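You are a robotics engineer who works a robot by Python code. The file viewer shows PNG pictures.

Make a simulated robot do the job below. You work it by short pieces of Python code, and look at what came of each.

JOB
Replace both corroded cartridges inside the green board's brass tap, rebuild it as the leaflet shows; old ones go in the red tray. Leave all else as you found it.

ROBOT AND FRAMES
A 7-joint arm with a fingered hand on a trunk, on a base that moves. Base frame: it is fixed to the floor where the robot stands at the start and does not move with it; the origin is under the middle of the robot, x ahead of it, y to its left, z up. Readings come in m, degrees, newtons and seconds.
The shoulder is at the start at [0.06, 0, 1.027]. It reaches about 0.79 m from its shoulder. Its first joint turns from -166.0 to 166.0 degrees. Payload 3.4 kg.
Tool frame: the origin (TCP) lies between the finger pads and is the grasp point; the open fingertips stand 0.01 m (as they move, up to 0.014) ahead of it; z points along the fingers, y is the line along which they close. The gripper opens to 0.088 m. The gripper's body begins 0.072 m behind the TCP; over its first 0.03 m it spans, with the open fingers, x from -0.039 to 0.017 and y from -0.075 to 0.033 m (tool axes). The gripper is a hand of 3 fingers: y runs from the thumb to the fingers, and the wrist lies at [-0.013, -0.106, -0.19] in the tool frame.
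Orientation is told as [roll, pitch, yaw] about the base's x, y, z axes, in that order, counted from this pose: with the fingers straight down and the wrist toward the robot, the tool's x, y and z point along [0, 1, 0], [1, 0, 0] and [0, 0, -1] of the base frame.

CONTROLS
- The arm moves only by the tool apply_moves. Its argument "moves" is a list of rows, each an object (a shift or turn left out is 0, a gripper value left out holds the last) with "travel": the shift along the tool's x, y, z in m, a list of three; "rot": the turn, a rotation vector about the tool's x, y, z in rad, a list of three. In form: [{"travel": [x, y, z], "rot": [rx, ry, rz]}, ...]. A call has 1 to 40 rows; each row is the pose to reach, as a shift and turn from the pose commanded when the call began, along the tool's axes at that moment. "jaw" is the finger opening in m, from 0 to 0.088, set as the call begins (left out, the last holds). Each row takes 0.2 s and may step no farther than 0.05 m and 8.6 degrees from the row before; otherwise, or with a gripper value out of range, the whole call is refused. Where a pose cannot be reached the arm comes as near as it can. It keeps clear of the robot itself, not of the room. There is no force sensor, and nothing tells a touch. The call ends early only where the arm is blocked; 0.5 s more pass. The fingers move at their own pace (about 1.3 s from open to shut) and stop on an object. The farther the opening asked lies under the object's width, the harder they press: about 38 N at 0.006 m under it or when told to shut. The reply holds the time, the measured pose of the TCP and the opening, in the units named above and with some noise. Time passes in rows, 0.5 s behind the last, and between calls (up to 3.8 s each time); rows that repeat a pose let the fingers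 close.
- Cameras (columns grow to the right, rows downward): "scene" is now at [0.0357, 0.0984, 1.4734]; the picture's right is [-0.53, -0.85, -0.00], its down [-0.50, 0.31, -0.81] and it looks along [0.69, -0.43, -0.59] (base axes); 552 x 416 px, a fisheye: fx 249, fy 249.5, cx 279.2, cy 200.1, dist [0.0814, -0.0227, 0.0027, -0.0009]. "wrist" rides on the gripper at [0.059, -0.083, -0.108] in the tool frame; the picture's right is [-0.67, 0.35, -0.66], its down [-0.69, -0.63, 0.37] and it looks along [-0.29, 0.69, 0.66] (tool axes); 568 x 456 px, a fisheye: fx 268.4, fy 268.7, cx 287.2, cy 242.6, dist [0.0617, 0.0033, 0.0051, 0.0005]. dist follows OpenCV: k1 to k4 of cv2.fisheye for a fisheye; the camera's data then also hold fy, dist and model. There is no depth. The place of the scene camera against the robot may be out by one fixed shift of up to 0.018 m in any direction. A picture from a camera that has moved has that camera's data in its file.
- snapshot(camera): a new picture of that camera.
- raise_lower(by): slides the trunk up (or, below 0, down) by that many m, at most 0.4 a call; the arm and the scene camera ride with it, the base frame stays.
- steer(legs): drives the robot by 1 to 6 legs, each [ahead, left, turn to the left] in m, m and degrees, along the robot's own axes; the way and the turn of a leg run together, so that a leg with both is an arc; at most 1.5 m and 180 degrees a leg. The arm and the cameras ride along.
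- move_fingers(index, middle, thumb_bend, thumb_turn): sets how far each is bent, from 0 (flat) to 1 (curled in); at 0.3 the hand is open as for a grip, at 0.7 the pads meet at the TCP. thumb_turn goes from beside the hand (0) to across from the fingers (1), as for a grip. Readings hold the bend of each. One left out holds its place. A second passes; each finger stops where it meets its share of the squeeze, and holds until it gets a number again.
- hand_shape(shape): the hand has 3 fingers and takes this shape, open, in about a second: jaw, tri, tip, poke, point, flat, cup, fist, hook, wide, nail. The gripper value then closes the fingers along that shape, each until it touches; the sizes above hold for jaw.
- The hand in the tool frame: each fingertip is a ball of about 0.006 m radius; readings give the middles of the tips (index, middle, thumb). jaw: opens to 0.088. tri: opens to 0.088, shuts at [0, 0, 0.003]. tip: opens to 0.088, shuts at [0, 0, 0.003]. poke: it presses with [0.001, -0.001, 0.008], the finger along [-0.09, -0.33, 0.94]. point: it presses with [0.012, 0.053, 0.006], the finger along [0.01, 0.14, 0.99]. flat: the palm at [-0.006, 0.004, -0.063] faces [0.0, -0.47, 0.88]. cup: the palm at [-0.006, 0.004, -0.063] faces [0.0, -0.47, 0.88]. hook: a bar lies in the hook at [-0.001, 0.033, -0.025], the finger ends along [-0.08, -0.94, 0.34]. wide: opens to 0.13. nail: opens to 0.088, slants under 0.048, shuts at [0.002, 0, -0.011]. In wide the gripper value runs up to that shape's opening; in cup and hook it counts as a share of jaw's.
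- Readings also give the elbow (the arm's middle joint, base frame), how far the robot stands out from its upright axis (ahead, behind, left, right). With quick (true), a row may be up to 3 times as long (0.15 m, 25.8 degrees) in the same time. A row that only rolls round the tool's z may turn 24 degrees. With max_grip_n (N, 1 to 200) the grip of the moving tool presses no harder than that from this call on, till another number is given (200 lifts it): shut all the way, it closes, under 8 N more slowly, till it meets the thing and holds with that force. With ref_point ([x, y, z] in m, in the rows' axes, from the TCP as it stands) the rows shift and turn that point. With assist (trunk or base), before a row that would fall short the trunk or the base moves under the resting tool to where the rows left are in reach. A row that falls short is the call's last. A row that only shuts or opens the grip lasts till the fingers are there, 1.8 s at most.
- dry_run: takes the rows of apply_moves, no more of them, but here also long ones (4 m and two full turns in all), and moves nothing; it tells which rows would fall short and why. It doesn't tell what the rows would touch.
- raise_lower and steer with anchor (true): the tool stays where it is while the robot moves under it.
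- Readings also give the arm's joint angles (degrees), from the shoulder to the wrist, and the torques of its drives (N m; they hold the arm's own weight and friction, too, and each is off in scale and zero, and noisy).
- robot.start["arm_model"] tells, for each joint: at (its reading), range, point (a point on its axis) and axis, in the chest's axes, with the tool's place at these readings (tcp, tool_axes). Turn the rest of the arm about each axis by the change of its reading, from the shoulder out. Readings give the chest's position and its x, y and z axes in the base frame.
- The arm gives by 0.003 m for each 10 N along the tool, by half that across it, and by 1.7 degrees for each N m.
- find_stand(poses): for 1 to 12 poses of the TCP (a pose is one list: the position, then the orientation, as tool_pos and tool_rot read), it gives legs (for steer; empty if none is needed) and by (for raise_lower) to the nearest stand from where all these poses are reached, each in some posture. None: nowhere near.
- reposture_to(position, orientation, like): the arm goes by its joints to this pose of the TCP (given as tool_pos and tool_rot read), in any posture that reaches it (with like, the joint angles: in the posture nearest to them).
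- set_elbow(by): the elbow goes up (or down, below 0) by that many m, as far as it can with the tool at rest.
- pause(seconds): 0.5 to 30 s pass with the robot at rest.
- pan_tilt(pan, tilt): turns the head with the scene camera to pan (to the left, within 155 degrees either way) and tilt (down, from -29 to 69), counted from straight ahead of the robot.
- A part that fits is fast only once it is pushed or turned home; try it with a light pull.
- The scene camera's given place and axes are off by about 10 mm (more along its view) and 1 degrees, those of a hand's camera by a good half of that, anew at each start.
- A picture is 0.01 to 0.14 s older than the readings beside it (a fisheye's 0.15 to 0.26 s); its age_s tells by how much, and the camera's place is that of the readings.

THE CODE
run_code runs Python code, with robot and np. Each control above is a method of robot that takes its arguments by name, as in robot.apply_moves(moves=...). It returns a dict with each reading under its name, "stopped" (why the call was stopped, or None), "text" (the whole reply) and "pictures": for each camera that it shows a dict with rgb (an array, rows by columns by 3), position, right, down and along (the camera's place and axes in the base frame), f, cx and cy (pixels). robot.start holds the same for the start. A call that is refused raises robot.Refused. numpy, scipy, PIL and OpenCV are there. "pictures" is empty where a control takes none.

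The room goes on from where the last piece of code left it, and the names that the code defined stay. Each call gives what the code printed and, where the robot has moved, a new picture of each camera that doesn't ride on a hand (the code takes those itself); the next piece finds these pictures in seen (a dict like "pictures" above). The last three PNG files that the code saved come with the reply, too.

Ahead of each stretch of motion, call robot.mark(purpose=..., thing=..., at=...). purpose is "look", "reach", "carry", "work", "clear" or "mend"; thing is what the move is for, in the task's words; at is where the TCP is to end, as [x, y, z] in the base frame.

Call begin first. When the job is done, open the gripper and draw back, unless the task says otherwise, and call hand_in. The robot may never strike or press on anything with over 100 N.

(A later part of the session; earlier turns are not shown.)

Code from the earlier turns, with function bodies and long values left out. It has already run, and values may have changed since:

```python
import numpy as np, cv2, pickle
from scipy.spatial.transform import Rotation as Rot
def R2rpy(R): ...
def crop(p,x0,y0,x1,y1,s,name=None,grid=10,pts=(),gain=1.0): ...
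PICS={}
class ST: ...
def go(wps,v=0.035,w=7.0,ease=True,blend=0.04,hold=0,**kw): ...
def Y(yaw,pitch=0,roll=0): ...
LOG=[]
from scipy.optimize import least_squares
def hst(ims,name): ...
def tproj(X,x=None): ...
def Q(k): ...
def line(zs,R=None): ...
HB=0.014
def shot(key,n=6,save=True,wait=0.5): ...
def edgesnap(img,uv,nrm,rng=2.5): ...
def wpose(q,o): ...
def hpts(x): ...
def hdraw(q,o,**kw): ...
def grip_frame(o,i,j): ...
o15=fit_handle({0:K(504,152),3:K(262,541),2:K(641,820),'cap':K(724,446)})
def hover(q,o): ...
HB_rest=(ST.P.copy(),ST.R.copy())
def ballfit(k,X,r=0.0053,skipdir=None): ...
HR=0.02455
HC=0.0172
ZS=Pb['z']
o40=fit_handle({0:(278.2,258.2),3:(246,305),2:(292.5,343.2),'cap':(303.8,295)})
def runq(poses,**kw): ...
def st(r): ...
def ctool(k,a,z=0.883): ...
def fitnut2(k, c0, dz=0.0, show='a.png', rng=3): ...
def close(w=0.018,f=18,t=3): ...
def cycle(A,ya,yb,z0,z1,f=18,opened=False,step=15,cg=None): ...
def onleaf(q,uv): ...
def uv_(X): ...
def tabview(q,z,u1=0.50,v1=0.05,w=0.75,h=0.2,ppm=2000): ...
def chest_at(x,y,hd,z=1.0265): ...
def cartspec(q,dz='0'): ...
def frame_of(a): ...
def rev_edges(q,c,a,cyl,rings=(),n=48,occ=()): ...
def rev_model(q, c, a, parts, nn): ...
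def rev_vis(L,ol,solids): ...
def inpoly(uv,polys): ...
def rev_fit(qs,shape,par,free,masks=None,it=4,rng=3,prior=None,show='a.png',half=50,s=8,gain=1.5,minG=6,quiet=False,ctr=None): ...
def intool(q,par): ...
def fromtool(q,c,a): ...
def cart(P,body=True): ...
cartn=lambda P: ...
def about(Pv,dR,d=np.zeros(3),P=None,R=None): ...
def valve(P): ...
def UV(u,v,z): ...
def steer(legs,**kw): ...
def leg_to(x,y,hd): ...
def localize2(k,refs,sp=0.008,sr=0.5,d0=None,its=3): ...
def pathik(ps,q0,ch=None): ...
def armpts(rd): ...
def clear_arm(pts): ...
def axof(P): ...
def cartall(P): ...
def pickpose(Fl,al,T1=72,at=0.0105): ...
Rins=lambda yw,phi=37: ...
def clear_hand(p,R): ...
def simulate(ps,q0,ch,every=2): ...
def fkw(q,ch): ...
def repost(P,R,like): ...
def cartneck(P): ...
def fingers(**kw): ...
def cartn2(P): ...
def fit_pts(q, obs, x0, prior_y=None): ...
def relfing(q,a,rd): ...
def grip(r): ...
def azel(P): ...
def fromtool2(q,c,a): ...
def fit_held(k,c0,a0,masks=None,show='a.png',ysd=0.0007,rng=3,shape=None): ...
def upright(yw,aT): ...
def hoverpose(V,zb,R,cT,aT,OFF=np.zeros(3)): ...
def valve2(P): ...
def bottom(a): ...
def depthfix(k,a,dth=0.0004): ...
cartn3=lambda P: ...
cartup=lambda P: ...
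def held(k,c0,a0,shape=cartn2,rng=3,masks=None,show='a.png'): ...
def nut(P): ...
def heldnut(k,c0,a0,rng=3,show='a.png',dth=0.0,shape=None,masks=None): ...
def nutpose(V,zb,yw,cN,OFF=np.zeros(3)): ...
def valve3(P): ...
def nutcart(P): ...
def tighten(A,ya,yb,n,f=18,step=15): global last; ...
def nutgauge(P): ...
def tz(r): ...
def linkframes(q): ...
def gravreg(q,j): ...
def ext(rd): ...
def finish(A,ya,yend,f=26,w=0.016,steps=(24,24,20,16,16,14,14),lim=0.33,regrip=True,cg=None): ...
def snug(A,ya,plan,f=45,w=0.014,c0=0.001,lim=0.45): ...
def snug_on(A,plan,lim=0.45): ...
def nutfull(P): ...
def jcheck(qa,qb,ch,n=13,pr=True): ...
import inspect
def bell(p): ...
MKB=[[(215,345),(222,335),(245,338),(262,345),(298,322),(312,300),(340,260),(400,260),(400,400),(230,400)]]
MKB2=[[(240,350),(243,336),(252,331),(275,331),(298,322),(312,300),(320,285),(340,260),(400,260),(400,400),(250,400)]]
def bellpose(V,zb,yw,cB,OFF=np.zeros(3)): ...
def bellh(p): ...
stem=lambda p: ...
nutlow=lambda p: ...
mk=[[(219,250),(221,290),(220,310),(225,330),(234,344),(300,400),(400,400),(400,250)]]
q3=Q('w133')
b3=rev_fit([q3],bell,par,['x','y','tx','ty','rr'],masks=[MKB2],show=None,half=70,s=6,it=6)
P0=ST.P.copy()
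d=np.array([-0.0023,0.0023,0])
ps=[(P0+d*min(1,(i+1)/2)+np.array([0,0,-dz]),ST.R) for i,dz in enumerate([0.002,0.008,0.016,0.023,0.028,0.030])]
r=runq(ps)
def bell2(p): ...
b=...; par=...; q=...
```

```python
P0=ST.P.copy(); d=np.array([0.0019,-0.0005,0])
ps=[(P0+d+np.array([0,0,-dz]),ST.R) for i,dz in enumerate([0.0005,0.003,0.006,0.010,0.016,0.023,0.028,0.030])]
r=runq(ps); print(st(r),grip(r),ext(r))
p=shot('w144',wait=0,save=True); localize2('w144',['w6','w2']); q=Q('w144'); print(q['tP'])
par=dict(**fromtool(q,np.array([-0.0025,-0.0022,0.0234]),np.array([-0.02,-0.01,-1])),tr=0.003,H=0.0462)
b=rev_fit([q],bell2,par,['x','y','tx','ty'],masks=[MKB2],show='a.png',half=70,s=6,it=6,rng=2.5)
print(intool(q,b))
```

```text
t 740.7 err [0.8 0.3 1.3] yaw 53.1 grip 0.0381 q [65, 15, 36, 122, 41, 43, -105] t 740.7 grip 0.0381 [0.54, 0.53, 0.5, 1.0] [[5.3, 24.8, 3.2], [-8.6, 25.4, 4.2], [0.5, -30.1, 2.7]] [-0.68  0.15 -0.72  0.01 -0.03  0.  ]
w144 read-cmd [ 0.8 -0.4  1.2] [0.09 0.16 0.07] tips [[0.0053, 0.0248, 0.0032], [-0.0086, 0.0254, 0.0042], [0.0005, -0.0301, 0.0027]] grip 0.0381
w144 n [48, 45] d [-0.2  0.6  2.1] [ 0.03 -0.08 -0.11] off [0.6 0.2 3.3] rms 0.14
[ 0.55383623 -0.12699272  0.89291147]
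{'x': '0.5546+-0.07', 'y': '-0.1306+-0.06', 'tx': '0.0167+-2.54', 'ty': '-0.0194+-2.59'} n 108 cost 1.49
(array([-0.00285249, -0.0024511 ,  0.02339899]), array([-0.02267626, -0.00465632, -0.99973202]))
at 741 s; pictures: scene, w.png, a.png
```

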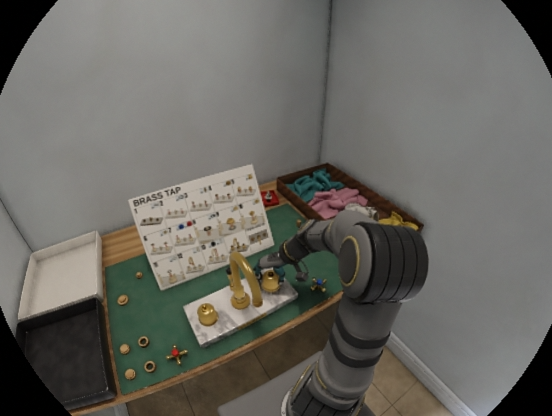

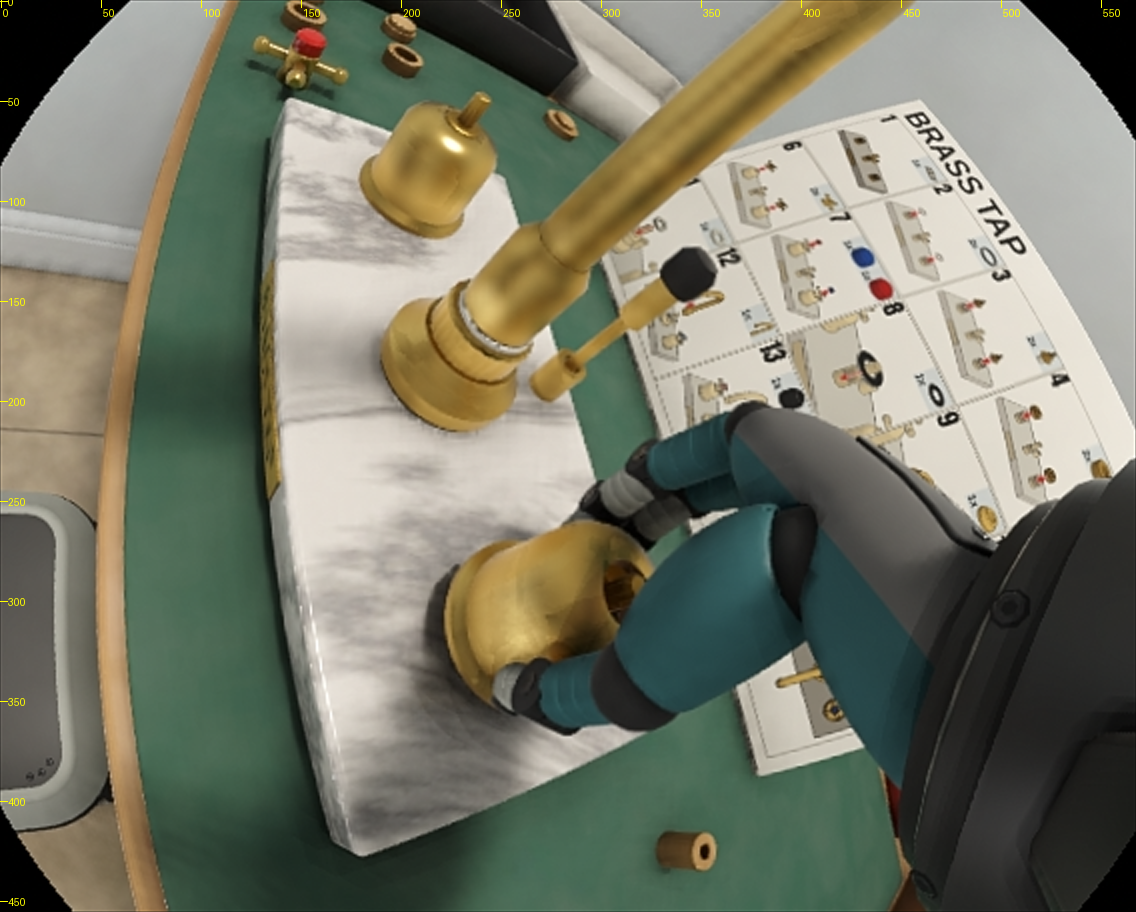

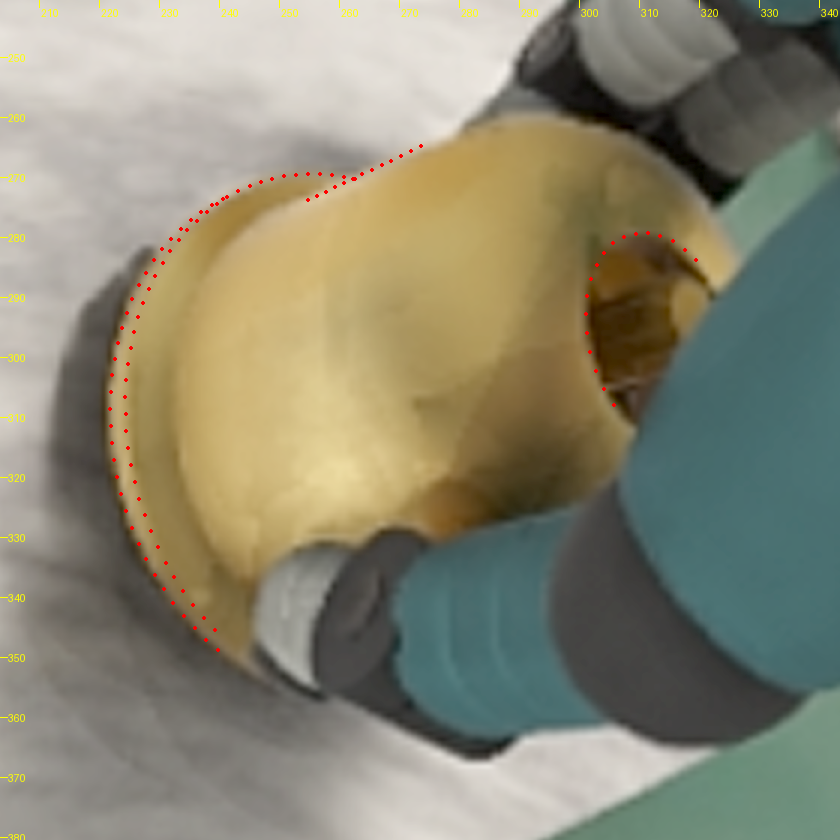

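```python
P0=ST.P.copy(); d=np.array([-0.0002,0.0005,0])
ps=[(P0+d+np.array([0,0,-dz]),ST.R) for dz in [0.002,0.004,0.006,0.008,0.0095,0.0105]]
r=runq(ps); E=ext(r); print(st(r),grip(r),E,r['tool_pos'])
robot.mark(purpose='work',thing='right bell cover',at=[ST.P[0],ST.P[1],0.876])
if E[2]<6:
    r=runq(line([-0.0012,-0.0024,-0.003])); E=ext(r); print(st(r),grip(r),E,r['tool_pos'])
p=shot('w145',wait=0.5,save=False); localize2('w145',['w6','w2']); q=Q('w145'); print(q['tP'],ext(ST.r))
print([k for k in PICS if 'P' in PICS[k] and abs(PICS[k]['P'][2]-0.8795)<0.001])
hst([crop(PICS[k],200,240,340,380,5,grid=10) for k in ('w145','w138')],'a.png')
```

```text
t 742.4 err [0.5 0.3 1. ] yaw 53.1 grip 0.0389 q [68, 18, 39, 122, 40, 41, -105] t 742.4 grip 0.0389 [0.54, 0.53, 0.5, 1.0] [[5.3, 24.8, 3.2], [-9.1, 24.9, 3.1], [0.5, -30.1, 2.7]] [ 0.54  0.   -0.81  0.01 -0.02  0.01] [0.5536, -0.1264, 0.8801]
t 743.0 err [0.1 0.2 4.1] yaw 53.1 grip 0.0395 q [68, 18, 39, 122, 40, 41, -105] t 743.0 grip 0.0395 [0.54, 0.53, 0.5, 1.0] [[4.6, 23.2, 2.9], [-9.1, 24.9, 3.1], [0.5, -30.1, 2.7]] [ 0.54 -0.27  3.59 -0.01  0.01 -0.02] [0.5532, -0.1265, 0.8802]
w145 read-cmd [0.2 0.3 4. ] [-0.01  0.12  0.05] tips [[0.0046, 0.0232, 0.0029], [-0.0091, 0.0249, 0.0031], [0.0005, -0.0301, 0.0027]] grip 0.0395
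w145 n [48, 48] d [ 1.2 -0.7 -0.2] [ 0.03 -0.05 -0.08] off [ 1.4 -0.4  3.8] rms 0.13
[ 0.5544572  -0.12706397  0.8799056 ] [ 1.48 -0.08  2.71  0.   -0.   -0.01]
['w20', 'w1390']
at 744 s; pictures: scene, a.png
```

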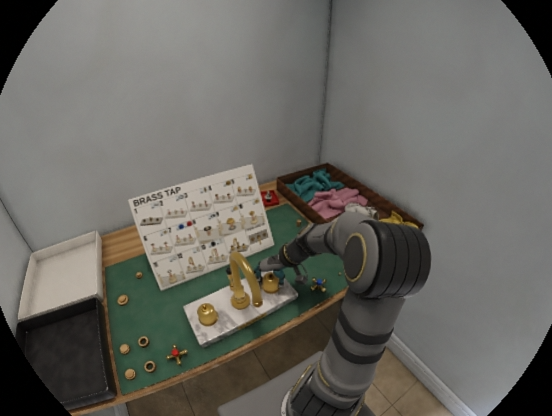

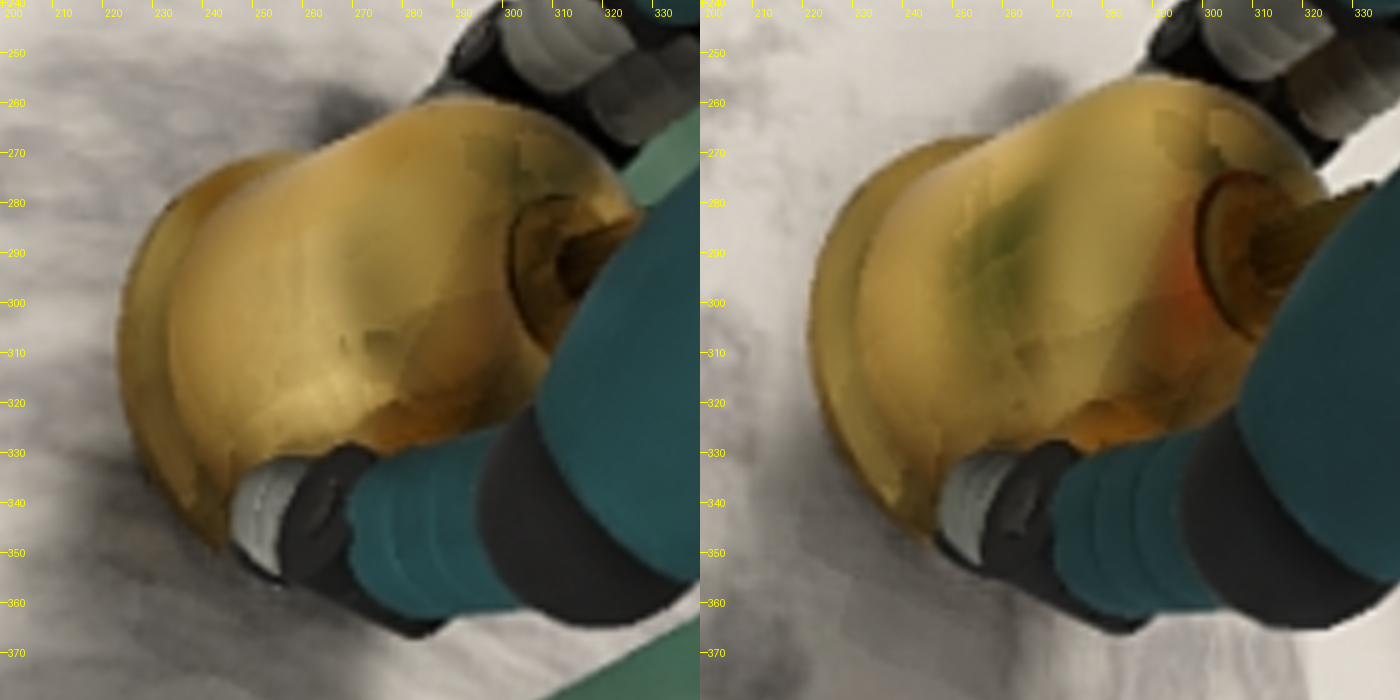

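```python
P0=ST.P.copy(); R=ST.R.copy()
r=runq(line([-0.001,-0.0016])); print(st(r),ext(r))
robot.mark(purpose='clear',thing='right bell cover',at=[0.555,-0.129,0.935])
pre=[(np.array([P0[0]+0.001*min(1,i/3),P0[1]-0.002*min(1,i/3),z]),R) for i,z in enumerate((0.8770,0.8785,0.882,0.892,0.910,0.928,0.936))]
r=runq(pre,jaw=0.066); print(st(r))
p=shot('w146',wait=0.5,save=False); localize2('w146',['w6','w2']); q=Q('w146')
b=rev_fit([q],bell2,dict(x=0.5553,y=-0.1306,z=ZS,tr=0.003,H=0.0462),['x','y'],masks=[MKB],show=None,it=6)
hst([crop(PICS[k],175,265,285,375,7,grid=10) for k in ['w146','w19']],'a.png')
```

```text
t 744.1 err [0.6 0.6 4.6] yaw 53.1 grip 0.0395 q [68, 18, 39, 122, 40, 41, -105] [ 0.85 -0.42  8.35 -0.01 -0.   -0.04]
t 746.3 err [-0.2  1.7  1.1] yaw 53.1 grip 0.0681 q [69, 9, 39, 119, 40, 51, -100]
w146 read-cmd [0.1 1.  0.9] [0.05 0.2  0.1 ] tips [[0.005, 0.0391, 0.0046], [-0.0092, 0.0391, 0.0034], [-0.0004, -0.0384, 0.0037]] grip 0.0681
w146 n [49, 43] d [ 1.5 -0.6  0.4] [ 0.01 -0.09 -0.09] off [1.6 0.4 1.2] rms 0.09
{'x': '0.5559+-0.05', 'y': '-0.1309+-0.04'} n 143 cost 1.28
at 747 s; pictures: scene, a.png
```

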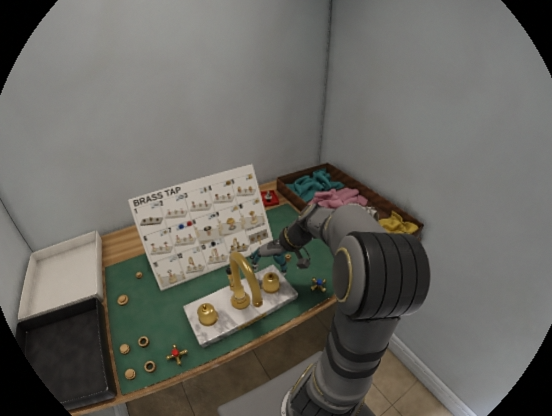

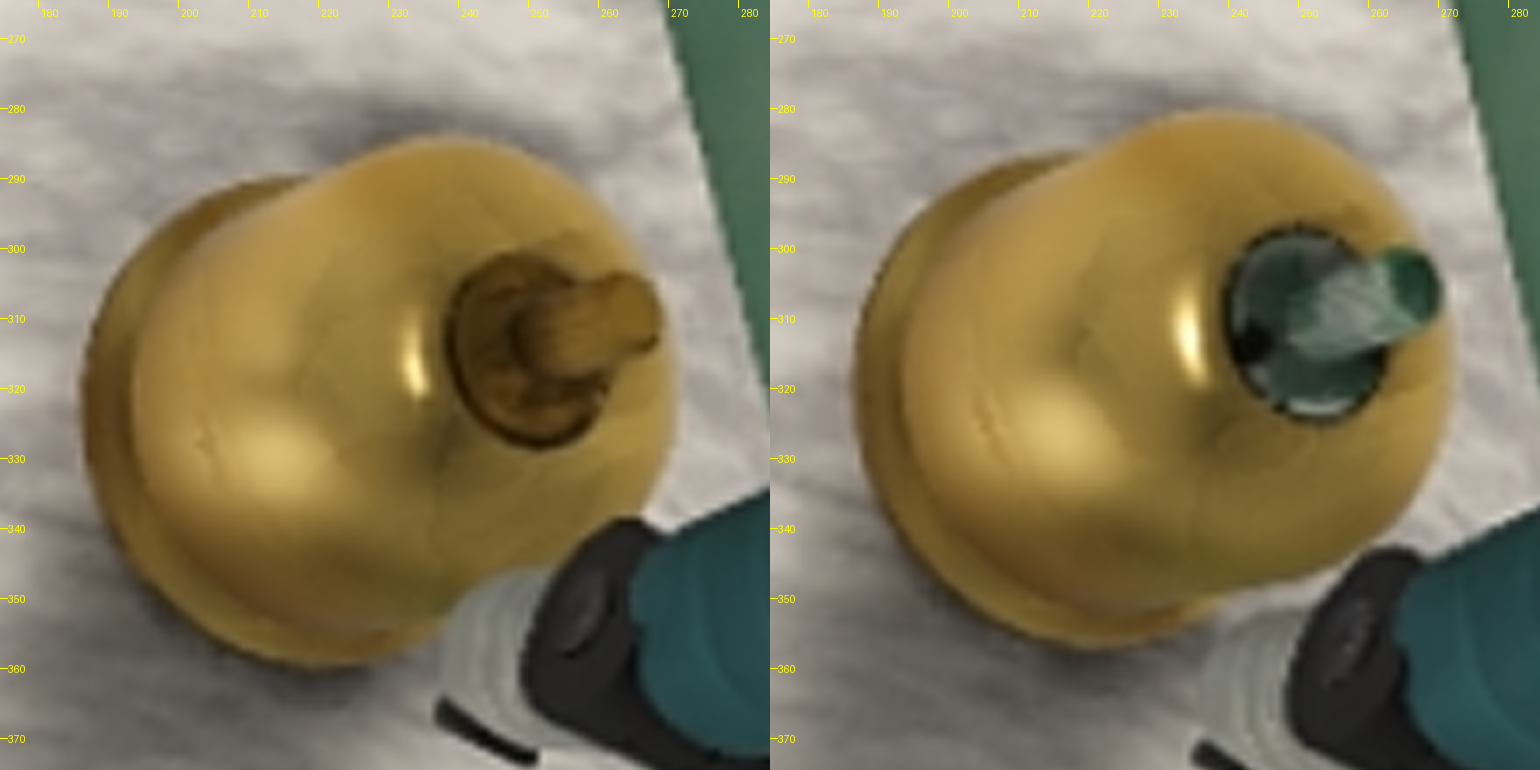

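```python
for k in ['w14','w15','w16','w17','w18','w39','w40','w41']:
    p=PICS[k]; print(k,np.round(p['P'],4),np.round(R2rpy(p['R']),1),p['rd']['grip_width'],p['rd']['fingertips'],np.round(Q(k)['tP'],4))
hst([crop(PICS[k],220,235,340,355,5,grid=10,gain=1.4) for k in ['w16','w17','w41']],'a.png')
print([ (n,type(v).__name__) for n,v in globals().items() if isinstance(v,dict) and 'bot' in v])
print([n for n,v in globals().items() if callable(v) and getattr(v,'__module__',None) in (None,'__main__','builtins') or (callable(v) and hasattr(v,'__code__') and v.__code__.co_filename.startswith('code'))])
for i in (14,15,16,17,71,72,73,74): print(i,LOG[i][2]['tool_pos'],ext(LOG[i][2]))
```

```text
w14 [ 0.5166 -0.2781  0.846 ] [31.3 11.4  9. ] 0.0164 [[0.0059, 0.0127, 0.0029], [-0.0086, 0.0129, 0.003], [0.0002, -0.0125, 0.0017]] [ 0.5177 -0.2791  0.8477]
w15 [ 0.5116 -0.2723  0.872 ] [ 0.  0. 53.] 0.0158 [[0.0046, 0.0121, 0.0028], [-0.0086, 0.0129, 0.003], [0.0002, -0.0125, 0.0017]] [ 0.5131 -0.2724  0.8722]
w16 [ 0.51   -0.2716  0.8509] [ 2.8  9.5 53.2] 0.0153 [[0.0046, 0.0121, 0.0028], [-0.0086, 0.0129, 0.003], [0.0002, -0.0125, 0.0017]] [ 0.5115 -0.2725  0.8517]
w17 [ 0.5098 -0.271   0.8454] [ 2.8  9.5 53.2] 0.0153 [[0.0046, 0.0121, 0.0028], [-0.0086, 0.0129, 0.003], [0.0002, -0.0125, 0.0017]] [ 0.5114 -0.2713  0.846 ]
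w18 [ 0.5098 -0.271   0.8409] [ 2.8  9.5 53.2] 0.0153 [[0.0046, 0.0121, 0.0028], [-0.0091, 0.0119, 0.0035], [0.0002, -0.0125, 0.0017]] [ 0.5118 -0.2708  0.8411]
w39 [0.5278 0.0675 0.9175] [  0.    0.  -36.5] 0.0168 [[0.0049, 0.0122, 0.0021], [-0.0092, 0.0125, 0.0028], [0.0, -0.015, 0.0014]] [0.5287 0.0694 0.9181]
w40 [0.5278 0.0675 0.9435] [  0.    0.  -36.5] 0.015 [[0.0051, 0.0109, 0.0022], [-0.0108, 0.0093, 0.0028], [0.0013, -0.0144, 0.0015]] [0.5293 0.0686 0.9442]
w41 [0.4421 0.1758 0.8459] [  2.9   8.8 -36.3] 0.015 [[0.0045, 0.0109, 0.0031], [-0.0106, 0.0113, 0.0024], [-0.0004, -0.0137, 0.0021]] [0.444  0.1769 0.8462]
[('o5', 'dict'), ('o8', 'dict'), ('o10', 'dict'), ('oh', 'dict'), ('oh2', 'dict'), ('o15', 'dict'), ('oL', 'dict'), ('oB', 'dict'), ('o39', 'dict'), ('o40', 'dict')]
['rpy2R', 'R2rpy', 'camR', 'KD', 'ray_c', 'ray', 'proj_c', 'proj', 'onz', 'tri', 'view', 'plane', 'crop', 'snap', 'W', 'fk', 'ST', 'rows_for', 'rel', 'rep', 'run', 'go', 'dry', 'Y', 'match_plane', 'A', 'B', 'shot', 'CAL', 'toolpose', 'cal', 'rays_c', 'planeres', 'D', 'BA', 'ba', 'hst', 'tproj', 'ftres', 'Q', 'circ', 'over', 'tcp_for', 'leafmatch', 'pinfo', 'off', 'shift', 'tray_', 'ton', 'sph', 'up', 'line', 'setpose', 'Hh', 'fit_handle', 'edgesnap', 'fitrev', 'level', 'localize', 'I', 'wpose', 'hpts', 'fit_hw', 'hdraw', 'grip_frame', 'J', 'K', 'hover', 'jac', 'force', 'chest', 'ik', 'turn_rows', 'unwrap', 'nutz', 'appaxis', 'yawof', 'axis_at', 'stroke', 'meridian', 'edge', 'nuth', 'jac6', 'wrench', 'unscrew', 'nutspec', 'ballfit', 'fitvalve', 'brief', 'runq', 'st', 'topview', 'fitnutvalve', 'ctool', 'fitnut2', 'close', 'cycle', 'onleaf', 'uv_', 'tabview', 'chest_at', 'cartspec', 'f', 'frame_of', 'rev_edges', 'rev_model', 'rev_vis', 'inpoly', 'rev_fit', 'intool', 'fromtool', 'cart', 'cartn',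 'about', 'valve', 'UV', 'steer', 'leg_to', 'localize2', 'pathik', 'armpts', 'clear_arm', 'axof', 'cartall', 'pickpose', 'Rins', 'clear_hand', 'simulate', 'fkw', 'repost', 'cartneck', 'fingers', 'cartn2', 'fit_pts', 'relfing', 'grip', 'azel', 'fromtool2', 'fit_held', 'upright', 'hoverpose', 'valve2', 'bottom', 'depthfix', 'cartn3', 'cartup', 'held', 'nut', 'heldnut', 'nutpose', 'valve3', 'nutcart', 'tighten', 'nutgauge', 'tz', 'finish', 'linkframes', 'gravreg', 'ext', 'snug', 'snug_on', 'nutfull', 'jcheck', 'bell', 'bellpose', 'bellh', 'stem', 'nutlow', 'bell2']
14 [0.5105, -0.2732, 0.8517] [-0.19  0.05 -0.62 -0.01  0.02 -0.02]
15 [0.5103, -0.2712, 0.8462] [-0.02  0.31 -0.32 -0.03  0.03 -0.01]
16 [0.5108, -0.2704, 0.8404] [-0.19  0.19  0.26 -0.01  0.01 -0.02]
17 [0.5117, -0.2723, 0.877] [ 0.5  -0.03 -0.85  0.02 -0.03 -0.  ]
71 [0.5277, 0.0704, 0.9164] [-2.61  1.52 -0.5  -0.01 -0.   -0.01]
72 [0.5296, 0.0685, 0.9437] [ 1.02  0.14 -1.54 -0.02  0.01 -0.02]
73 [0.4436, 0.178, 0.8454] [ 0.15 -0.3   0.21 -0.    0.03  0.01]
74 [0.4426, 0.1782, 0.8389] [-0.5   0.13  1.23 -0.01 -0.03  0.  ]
at 747 s; pictures: a.png
```

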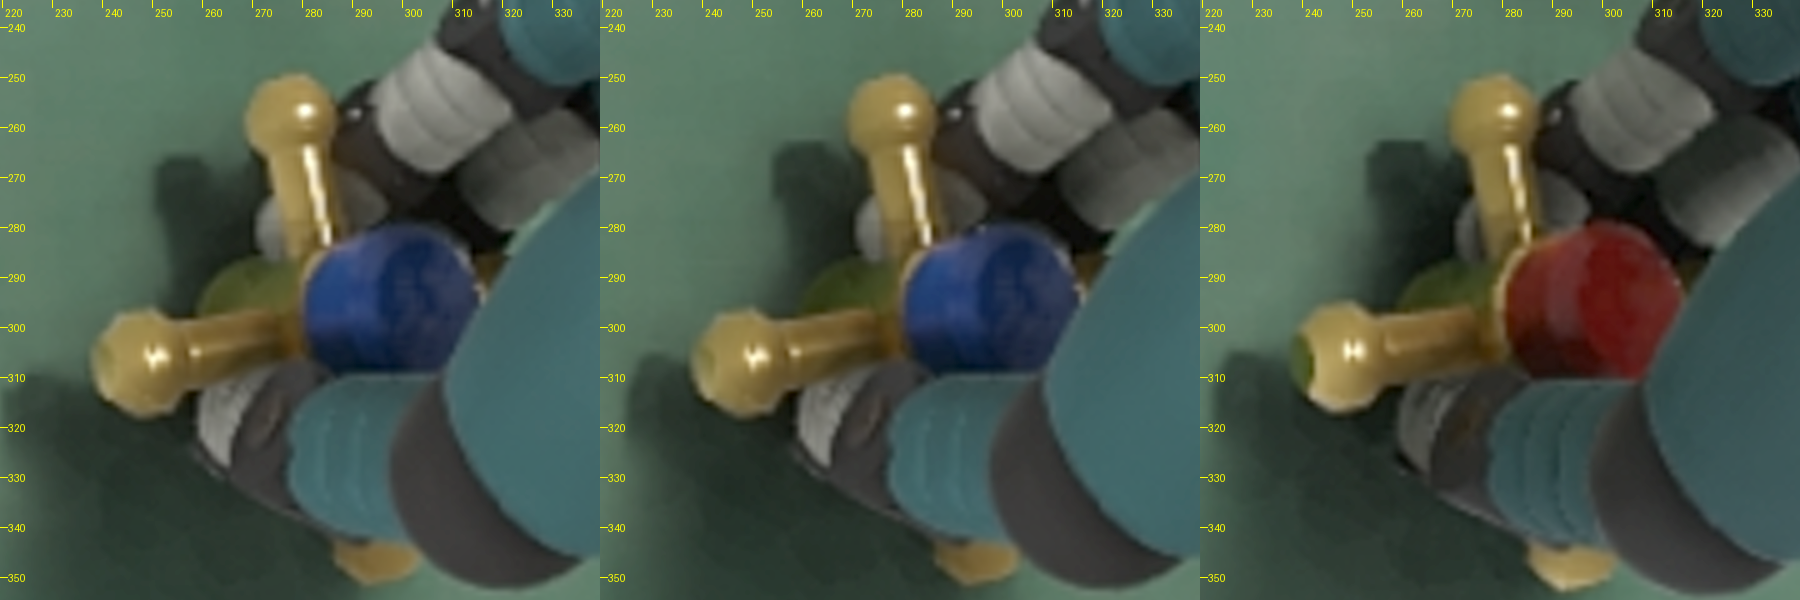

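```python
for o in (o15,o40):
    print(np.round((o[0]+o[2])/2*1e3,1),np.round(o['bot']*1e3,1),np.round(o['R'],3).tolist())
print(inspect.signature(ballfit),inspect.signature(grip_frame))
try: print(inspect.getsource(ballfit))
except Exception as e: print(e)
def hand_for(cw,az,o):
    # tool pose so that the in-hand handle o stands upright at centre cw with arm 0 at azimuth az
    a=np.radians(az); e0=np.array([np.cos(a),np.sin(a),0]); ez=np.array([0,0,-1.]); Rw=np.column_stack([e0,np.cross(ez,e0),ez])
    R=Rw@o['R'].T; c=(o[0]+o[2])/2
    return np.array(cw)-R@c,R
G,RG=hand_for([0.5118,-0.2720,0.8435],99.7,o15); print(G,R2rpy(RG),HB_rest[0],R2rpy(HB_rest[1]))
```

```text
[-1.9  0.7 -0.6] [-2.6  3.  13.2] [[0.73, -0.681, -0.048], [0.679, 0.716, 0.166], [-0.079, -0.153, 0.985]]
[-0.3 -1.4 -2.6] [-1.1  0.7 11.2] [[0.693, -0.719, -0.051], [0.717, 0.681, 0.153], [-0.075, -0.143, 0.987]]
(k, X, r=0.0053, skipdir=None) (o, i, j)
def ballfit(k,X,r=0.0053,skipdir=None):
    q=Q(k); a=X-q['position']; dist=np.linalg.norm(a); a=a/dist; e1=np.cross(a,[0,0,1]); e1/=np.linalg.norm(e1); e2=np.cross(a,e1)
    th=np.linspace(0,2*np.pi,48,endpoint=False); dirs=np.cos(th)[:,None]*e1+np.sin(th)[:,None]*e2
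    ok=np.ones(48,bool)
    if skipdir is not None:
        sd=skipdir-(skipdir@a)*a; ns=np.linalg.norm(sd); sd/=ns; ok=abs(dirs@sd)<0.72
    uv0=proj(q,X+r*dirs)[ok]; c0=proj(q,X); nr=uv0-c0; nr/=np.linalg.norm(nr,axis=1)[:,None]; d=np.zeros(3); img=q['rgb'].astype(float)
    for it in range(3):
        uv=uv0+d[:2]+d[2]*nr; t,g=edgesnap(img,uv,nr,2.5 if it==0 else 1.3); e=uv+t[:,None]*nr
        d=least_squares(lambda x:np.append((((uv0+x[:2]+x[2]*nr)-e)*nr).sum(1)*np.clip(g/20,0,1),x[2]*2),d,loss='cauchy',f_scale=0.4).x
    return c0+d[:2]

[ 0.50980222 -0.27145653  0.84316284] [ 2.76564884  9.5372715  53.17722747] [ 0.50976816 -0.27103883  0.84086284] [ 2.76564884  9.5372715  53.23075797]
at 747 s; pictures: none, as the robot has not moved
```

```python
robot.mark(purpose='reach',thing='right cross handle with blue cap',at=G.tolist())
OFFr=np.array([0.0014,-0.0002,0.0005])
wps=[(np.array([0.548,-0.150,0.947]),Y(53)),(np.array([0.515,-0.255,0.915]),RG),(G-OFFr+np.array([0,0,0.036]),RG)]
r=go(wps,v=0.028,jaw=0.037,max_grip_n=12); print(st(r),grip(r))
p=shot('w147'); localize2('w147',['w9','w2']); q=Q('w147')
x0=np.array([0.5118,-0.2720,0.8435,0,0,np.radians(9.7)]); o=hpts(x0)
hdraw(q,o).save('a.png')
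```

```text
t 749.0 stop None pos [0.5083, -0.2709, 0.8787] rot [2.8, 9.3, 53.2] err mm [-0.1  0.4  0. ] deg [ 0.2 -0.1  0. ] grip 0.0361
   q [73.0, 23.4, 26.9, 108.8, 21.0, 55.7, -104.1] tq [0.35, -8.07, 1.37, -3.89, 0.29, 0.09, -0.04] trunk 1.026
t 749.0 err [-0.1  0.4  0. ] yaw 53.2 grip 0.0361 q [73, 23, 27, 109, 21, 56, -104] t 749.0 grip 0.0361 [0.53, 0.53, 0.54, 1.0] [[5.4, 24.4, 4.0], [-9.4, 24.1, 3.3], [0.0, -24.5, 2.4]]
w147 read-cmd [-0.3  0.   0.4] [ 0.18 -0.08  0.08] tips [[0.0054, 0.0244, 0.004], [-0.0094, 0.0241, 0.0033], [0.0, -0.0245, 0.0024]] grip 0.0361
w147 n [60, 60] d [0.9 0.2 0.3] [ 0.01 -0.03 -0.06] off [0.7 0.3 0.7] rms 0.04
at 750 s; pictures: scene, w.png, a.png
```

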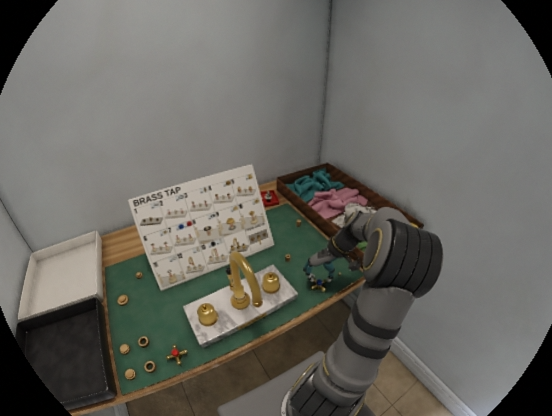

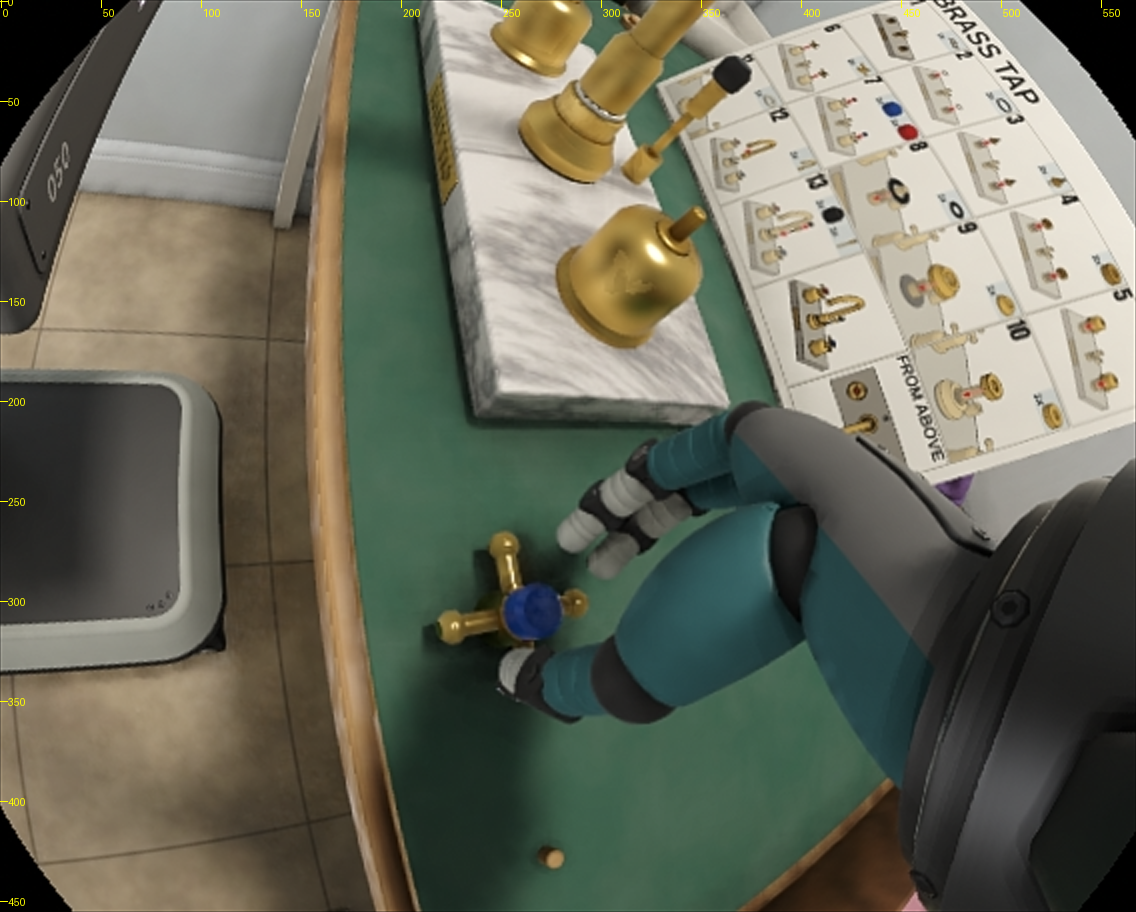

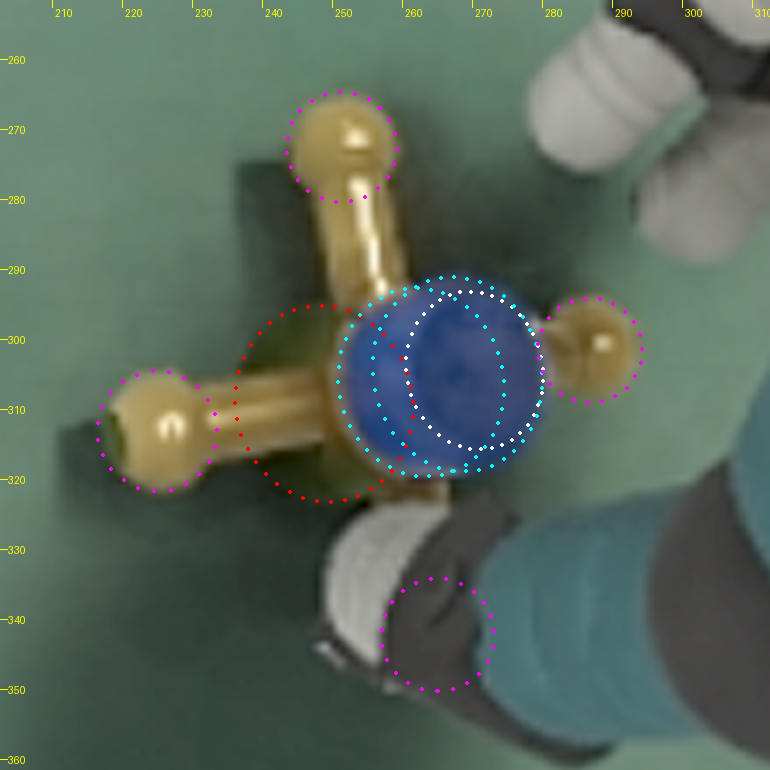

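```python
Gc=G-np.array([0.0010,0.0001,0.0007])
r=go([(Gc+np.array([0,0,0.015]),RG),(Gc,RG)],v=0.010); print(st(r),ext(r),r['fingertips'])
r=close(w=0.004,f=12); print(grip(r),ext(r))
robot.mark(purpose='carry',thing='right cross handle with blue cap',at=[0.554,-0.130,0.917])
r=runq(line([0.002,0.005,0.010,0.016,0.022])); print(grip(r),ext(r))
p=shot('w148'); localize2('w148',['w9','w2'])
hst([crop(PICS[k],220,235,340,355,6,grid=10,gain=1.4) for k in ['w148','w16']],'a.png')
```

```text
t 751.1 stop None pos [0.5103, -0.2717, 0.8432] rot [2.8, 9.3, 53.2] err mm [ 1.5 -0.1  0.7] deg [ 0.2 -0.1  0. ] grip 0.0361
   q [72.2, 28.6, 25.9, 109.5, 20.2, 50.4, -106.0] tq [0.59, -7.85, 1.37, -3.01, 0.03, 0.04, -0.05] trunk 1.0261
t 751.1 err [ 1.5 -0.1  0.7] yaw 53.2 grip 0.0361 q [72, 29, 26, 110, 20, 50, -106] [ 0.74  0.51  1.82  0.01  0.02 -0.02] [[0.0054, 0.0244, 0.004], [-0.0094, 0.0241, 0.0033], [0.0, -0.0245, 0.0024]]
t 752.7 grip 0.0116 [0.64, 0.64, 0.65, 1.0] [[4.3, 12.3, 4.4], [-8.6, 12.4, 3.6], [-1.3, -12.9, 2.9]] [ 0.84  0.54 -1.37  0.01  0.01 -0.01]
t 754.3 grip 0.0116 [0.64, 0.64, 0.65, 1.0] [[5.7, 12.1, 4.1], [-8.6, 12.4, 3.6], [0.5, -13.3, 2.5]] [ 0.57  0.16 -1.56 -0.01  0.03 -0.02]
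w148 read-cmd [ 0.2 -0.2  1.5] [ 0.22 -0.14  0.02] tips [[0.0062, 0.0121, 0.0039], [-0.0086, 0.0124, 0.0036], [0.0005, -0.0133, 0.0025]] grip 0.0116
w148 n [60, 60] d [ 0.9  0.5 -0.2] [-0.03  0.02 -0.  ] off [1.1 0.3 1.3] rms 0.05
at 755 s; pictures: scene, w.png, a.png
```

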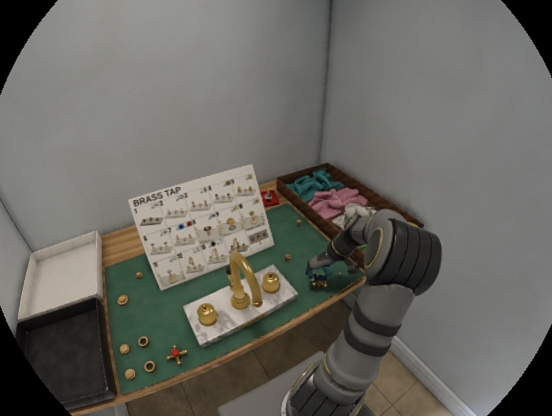

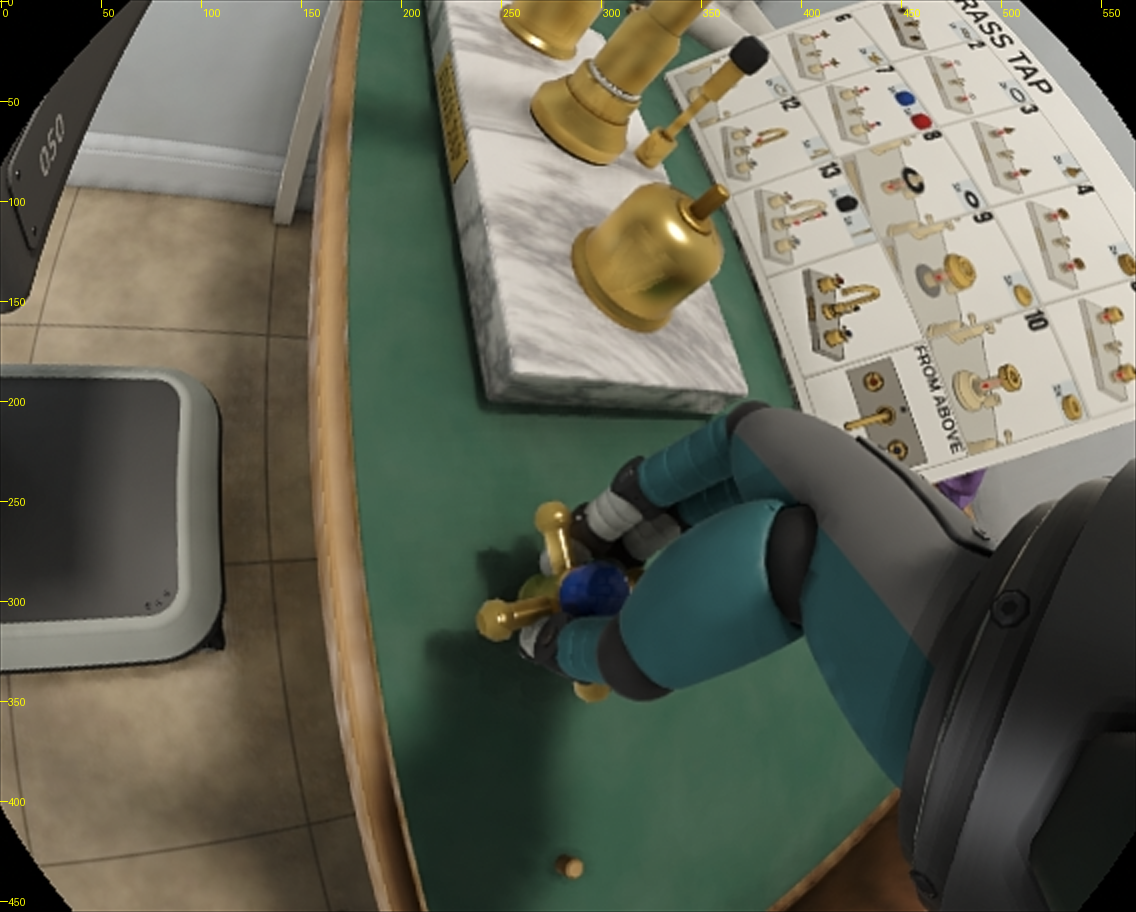

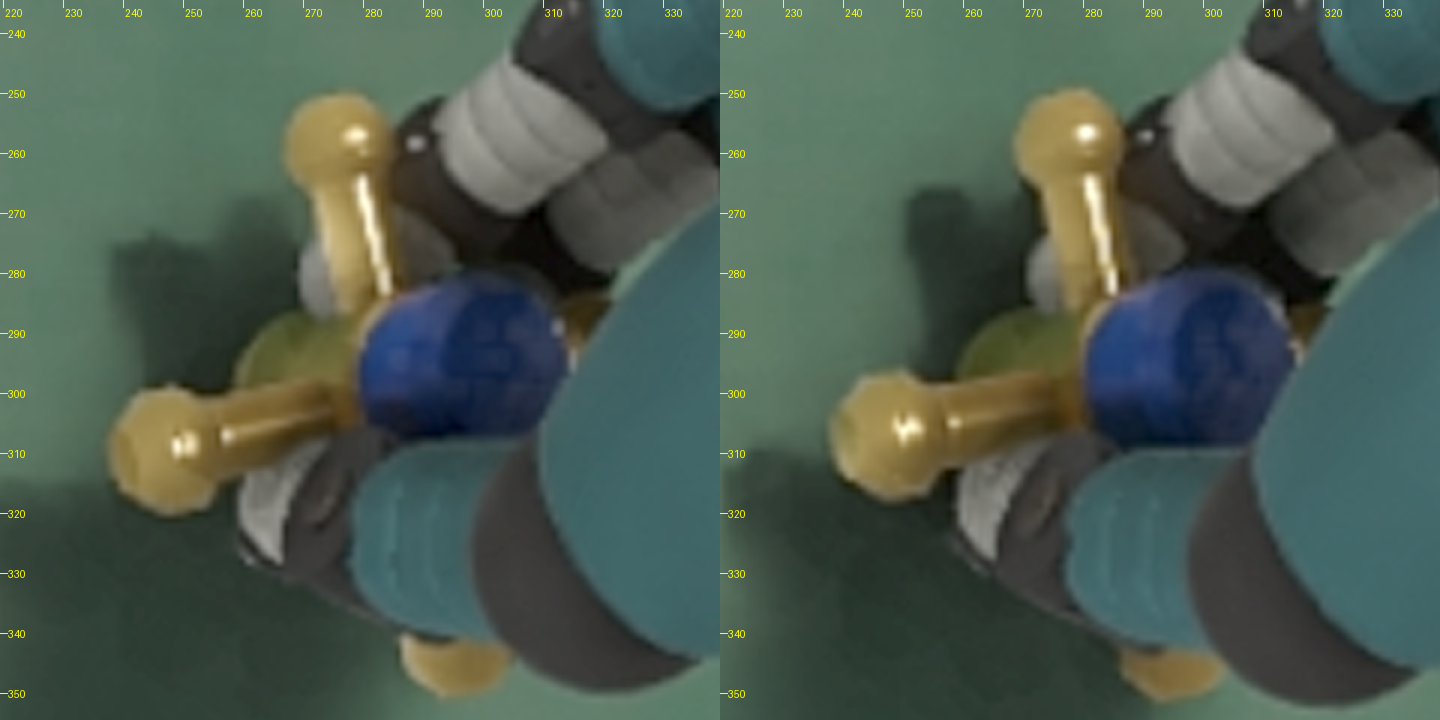

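```python
def balls(k,o):
    q=Q(k); out={}
    cT=(o[0]+o[2])/2
    for i in (0,3,2):
        X=q['tP']+q['tR']@o[i]; sd=q['tR']@(o[i]-cT); sd/=np.linalg.norm(sd)
        out[i]=ballfit(k,X,skipdir=sd) if i!=2 else None
    return out
def edgefit_handle(k,o0,fixdepth=None,show='a.png',its=5,extra=True):
    # full outline fit of the held handle in the tool frame: balls, cap wall/top, hub skirt
    q=Q(k); img=q['rgb'].astype(float); cam=q['tR'].T@(q['position']-q['tP'])
    c0=(o0[0]+o0[2])/2; R0=o0['R']
    def pose(x): return c0+x[:3]*1e-3, Rot.from_rotvec(x[3:6]*0.01).as_matrix()@R0
    def model(x):
        c,Rm=pose(x); P=[];N=[];ids=[]
        for i,rng_ in ((0,None),(3,None),(2,None)):
            e=Rm@np.array([np.cos(i*np.pi/2),np.sin(i*np.pi/2),0]); X=c+e*HR; a=X-cam; a/=np.linalg.norm(a)
            e1=e-(e@a)*a; e1/=np.linalg.norm(e1); e2=np.cross(a,e1)
            ths={0:list(range(-120,121,10)),3:list(range(-120,-45,10))+list(range(50,121,10)),2:list(range(-60,61,10))}[i]
            for t in np.radians(ths):
                d=np.cos(t)*e1+np.sin(t)*e2; P.append(X+x[6]*1e-3*d); N.append(X+(x[6]*1e-3+3e-4)*d); ids.append(i)
        return tproj(np.array(P)),tproj(np.array(N)),np.array(ids)
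    x=np.array([0,0,0,0,0,0,5.3])
    for it in range(its):
        uv,uv2,ids=model(x); nr=uv2-uv; nr/=np.linalg.norm(nr,axis=1)[:,None]
        t,g=edgesnap(img,uv,nr,2.5 if it<2 else 1.3); e=uv+t[:,None]*nr
        ok=~((ids==2)&((uv[:,1]<344)|(uv[:,0]>303)))
        w=np.clip(g/15,0,1)*ok
        def f(x):
            u,_,_=model(x); c,Rm=pose(x)
            out=[((u-e)*nr).sum(1)*w/0.35,[(x[6]-5.3)/0.1],x[3:5]/10]
            if fixdepth is not None: out.append([((c-fixdepth[0])@fixdepth[1])/1e-4])
            return np.concatenate(out)
        s=least_squares(f,x,loss='cauchy'); x=s.x
    sd=np.sqrt(np.diag(np.linalg.inv(s.jac.T@s.jac))); c,Rm=pose(x)
    o={i:c+Rm@np.array([np.cos(i*np.pi/2),np.sin(i*np.pi/2),0])*HR for i in range(4)}; o['R']=Rm; o['bot']=c+Rm[:,2]*HB; o['cap']=c-Rm[:,2]*HC; o['c']=c
    print(k,'c',np.round(c*1e3,2),'+-',np.round(sd[:3],2),'axis',np.round(Rm[:,2],3),'+-',np.round(sd[3:6]*0.01,3),'bot',np.round(o['bot']*1e3,2),'r',round(x[6],2),'cost',round(s.cost/len(s.fun),2))
    if show: crop(PICS[k],228,240,328,360,8,show,grid=10,gain=1.4,pts=hover(q,o)+[(*u,(0,255,0)) for u in e[ok]])
    return o
for k in ('w16','w17','w18','w41'):
    o=edgefit_handle(k,o15,show='b.png' if k=='w18' else None); wpose(Q(k),o)
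oN=edgefit_handle('w148',o15); wpose(Q('w148'),oN)
```

```text
w16 c [-1.63  0.02 -1.5 ] +- [0.22 0.3  0.41] axis [-0.039  0.149  0.988] +- [0.012 0.013 0.004] bot [-2.17  2.11 12.33] r 5.33 cost 0.17
bot [ 0.5128 -0.2735  0.8391] axis tilt deg [-1.  -0.6] arm az 99.7
w17 c [-1.62 -0.03 -1.6 ] +- [0.22 0.31 0.4 ] axis [-0.035  0.152  0.988] +- [0.012 0.013 0.004] bot [-2.12  2.09 12.23] r 5.28 cost 0.21
bot [ 0.5126 -0.2722  0.8335] axis tilt deg [-1.  -0.4] arm az 99.7
w18 c [-1.79  0.13 -1.33] +- [0.23 0.31 0.42] axis [-0.037  0.151  0.988] +- [0.013 0.016 0.005] bot [-2.31  2.25 12.5 ] r 5.28 cost 0.23
bot [ 0.5132 -0.2718  0.8283] axis tilt deg [-0.9 -0.5] arm az 99.7
w41 c [-1.58 -0.38 -1.77] +- [0.3  0.41 0.52] axis [-0.046  0.148  0.988] +- [0.014 0.014 0.004] bot [-2.23  1.68 12.06] r 5.38 cost 0.25
bot [0.4429 0.1757 0.8339] axis tilt deg [0.1 0.4] arm az 8.3
w148 c [-2.36  0.89  0.15] +- [0.25 0.32 0.43] axis [-0.047  0.196  0.979] +- [0.016 0.017 0.005] bot [-3.02  3.64 13.86] r 5.47 cost 0.2
bot [ 0.5126 -0.2716  0.8513] axis tilt deg [1.2 1.6] arm az 102.5
at 755 s; pictures: b.png, a.png
```

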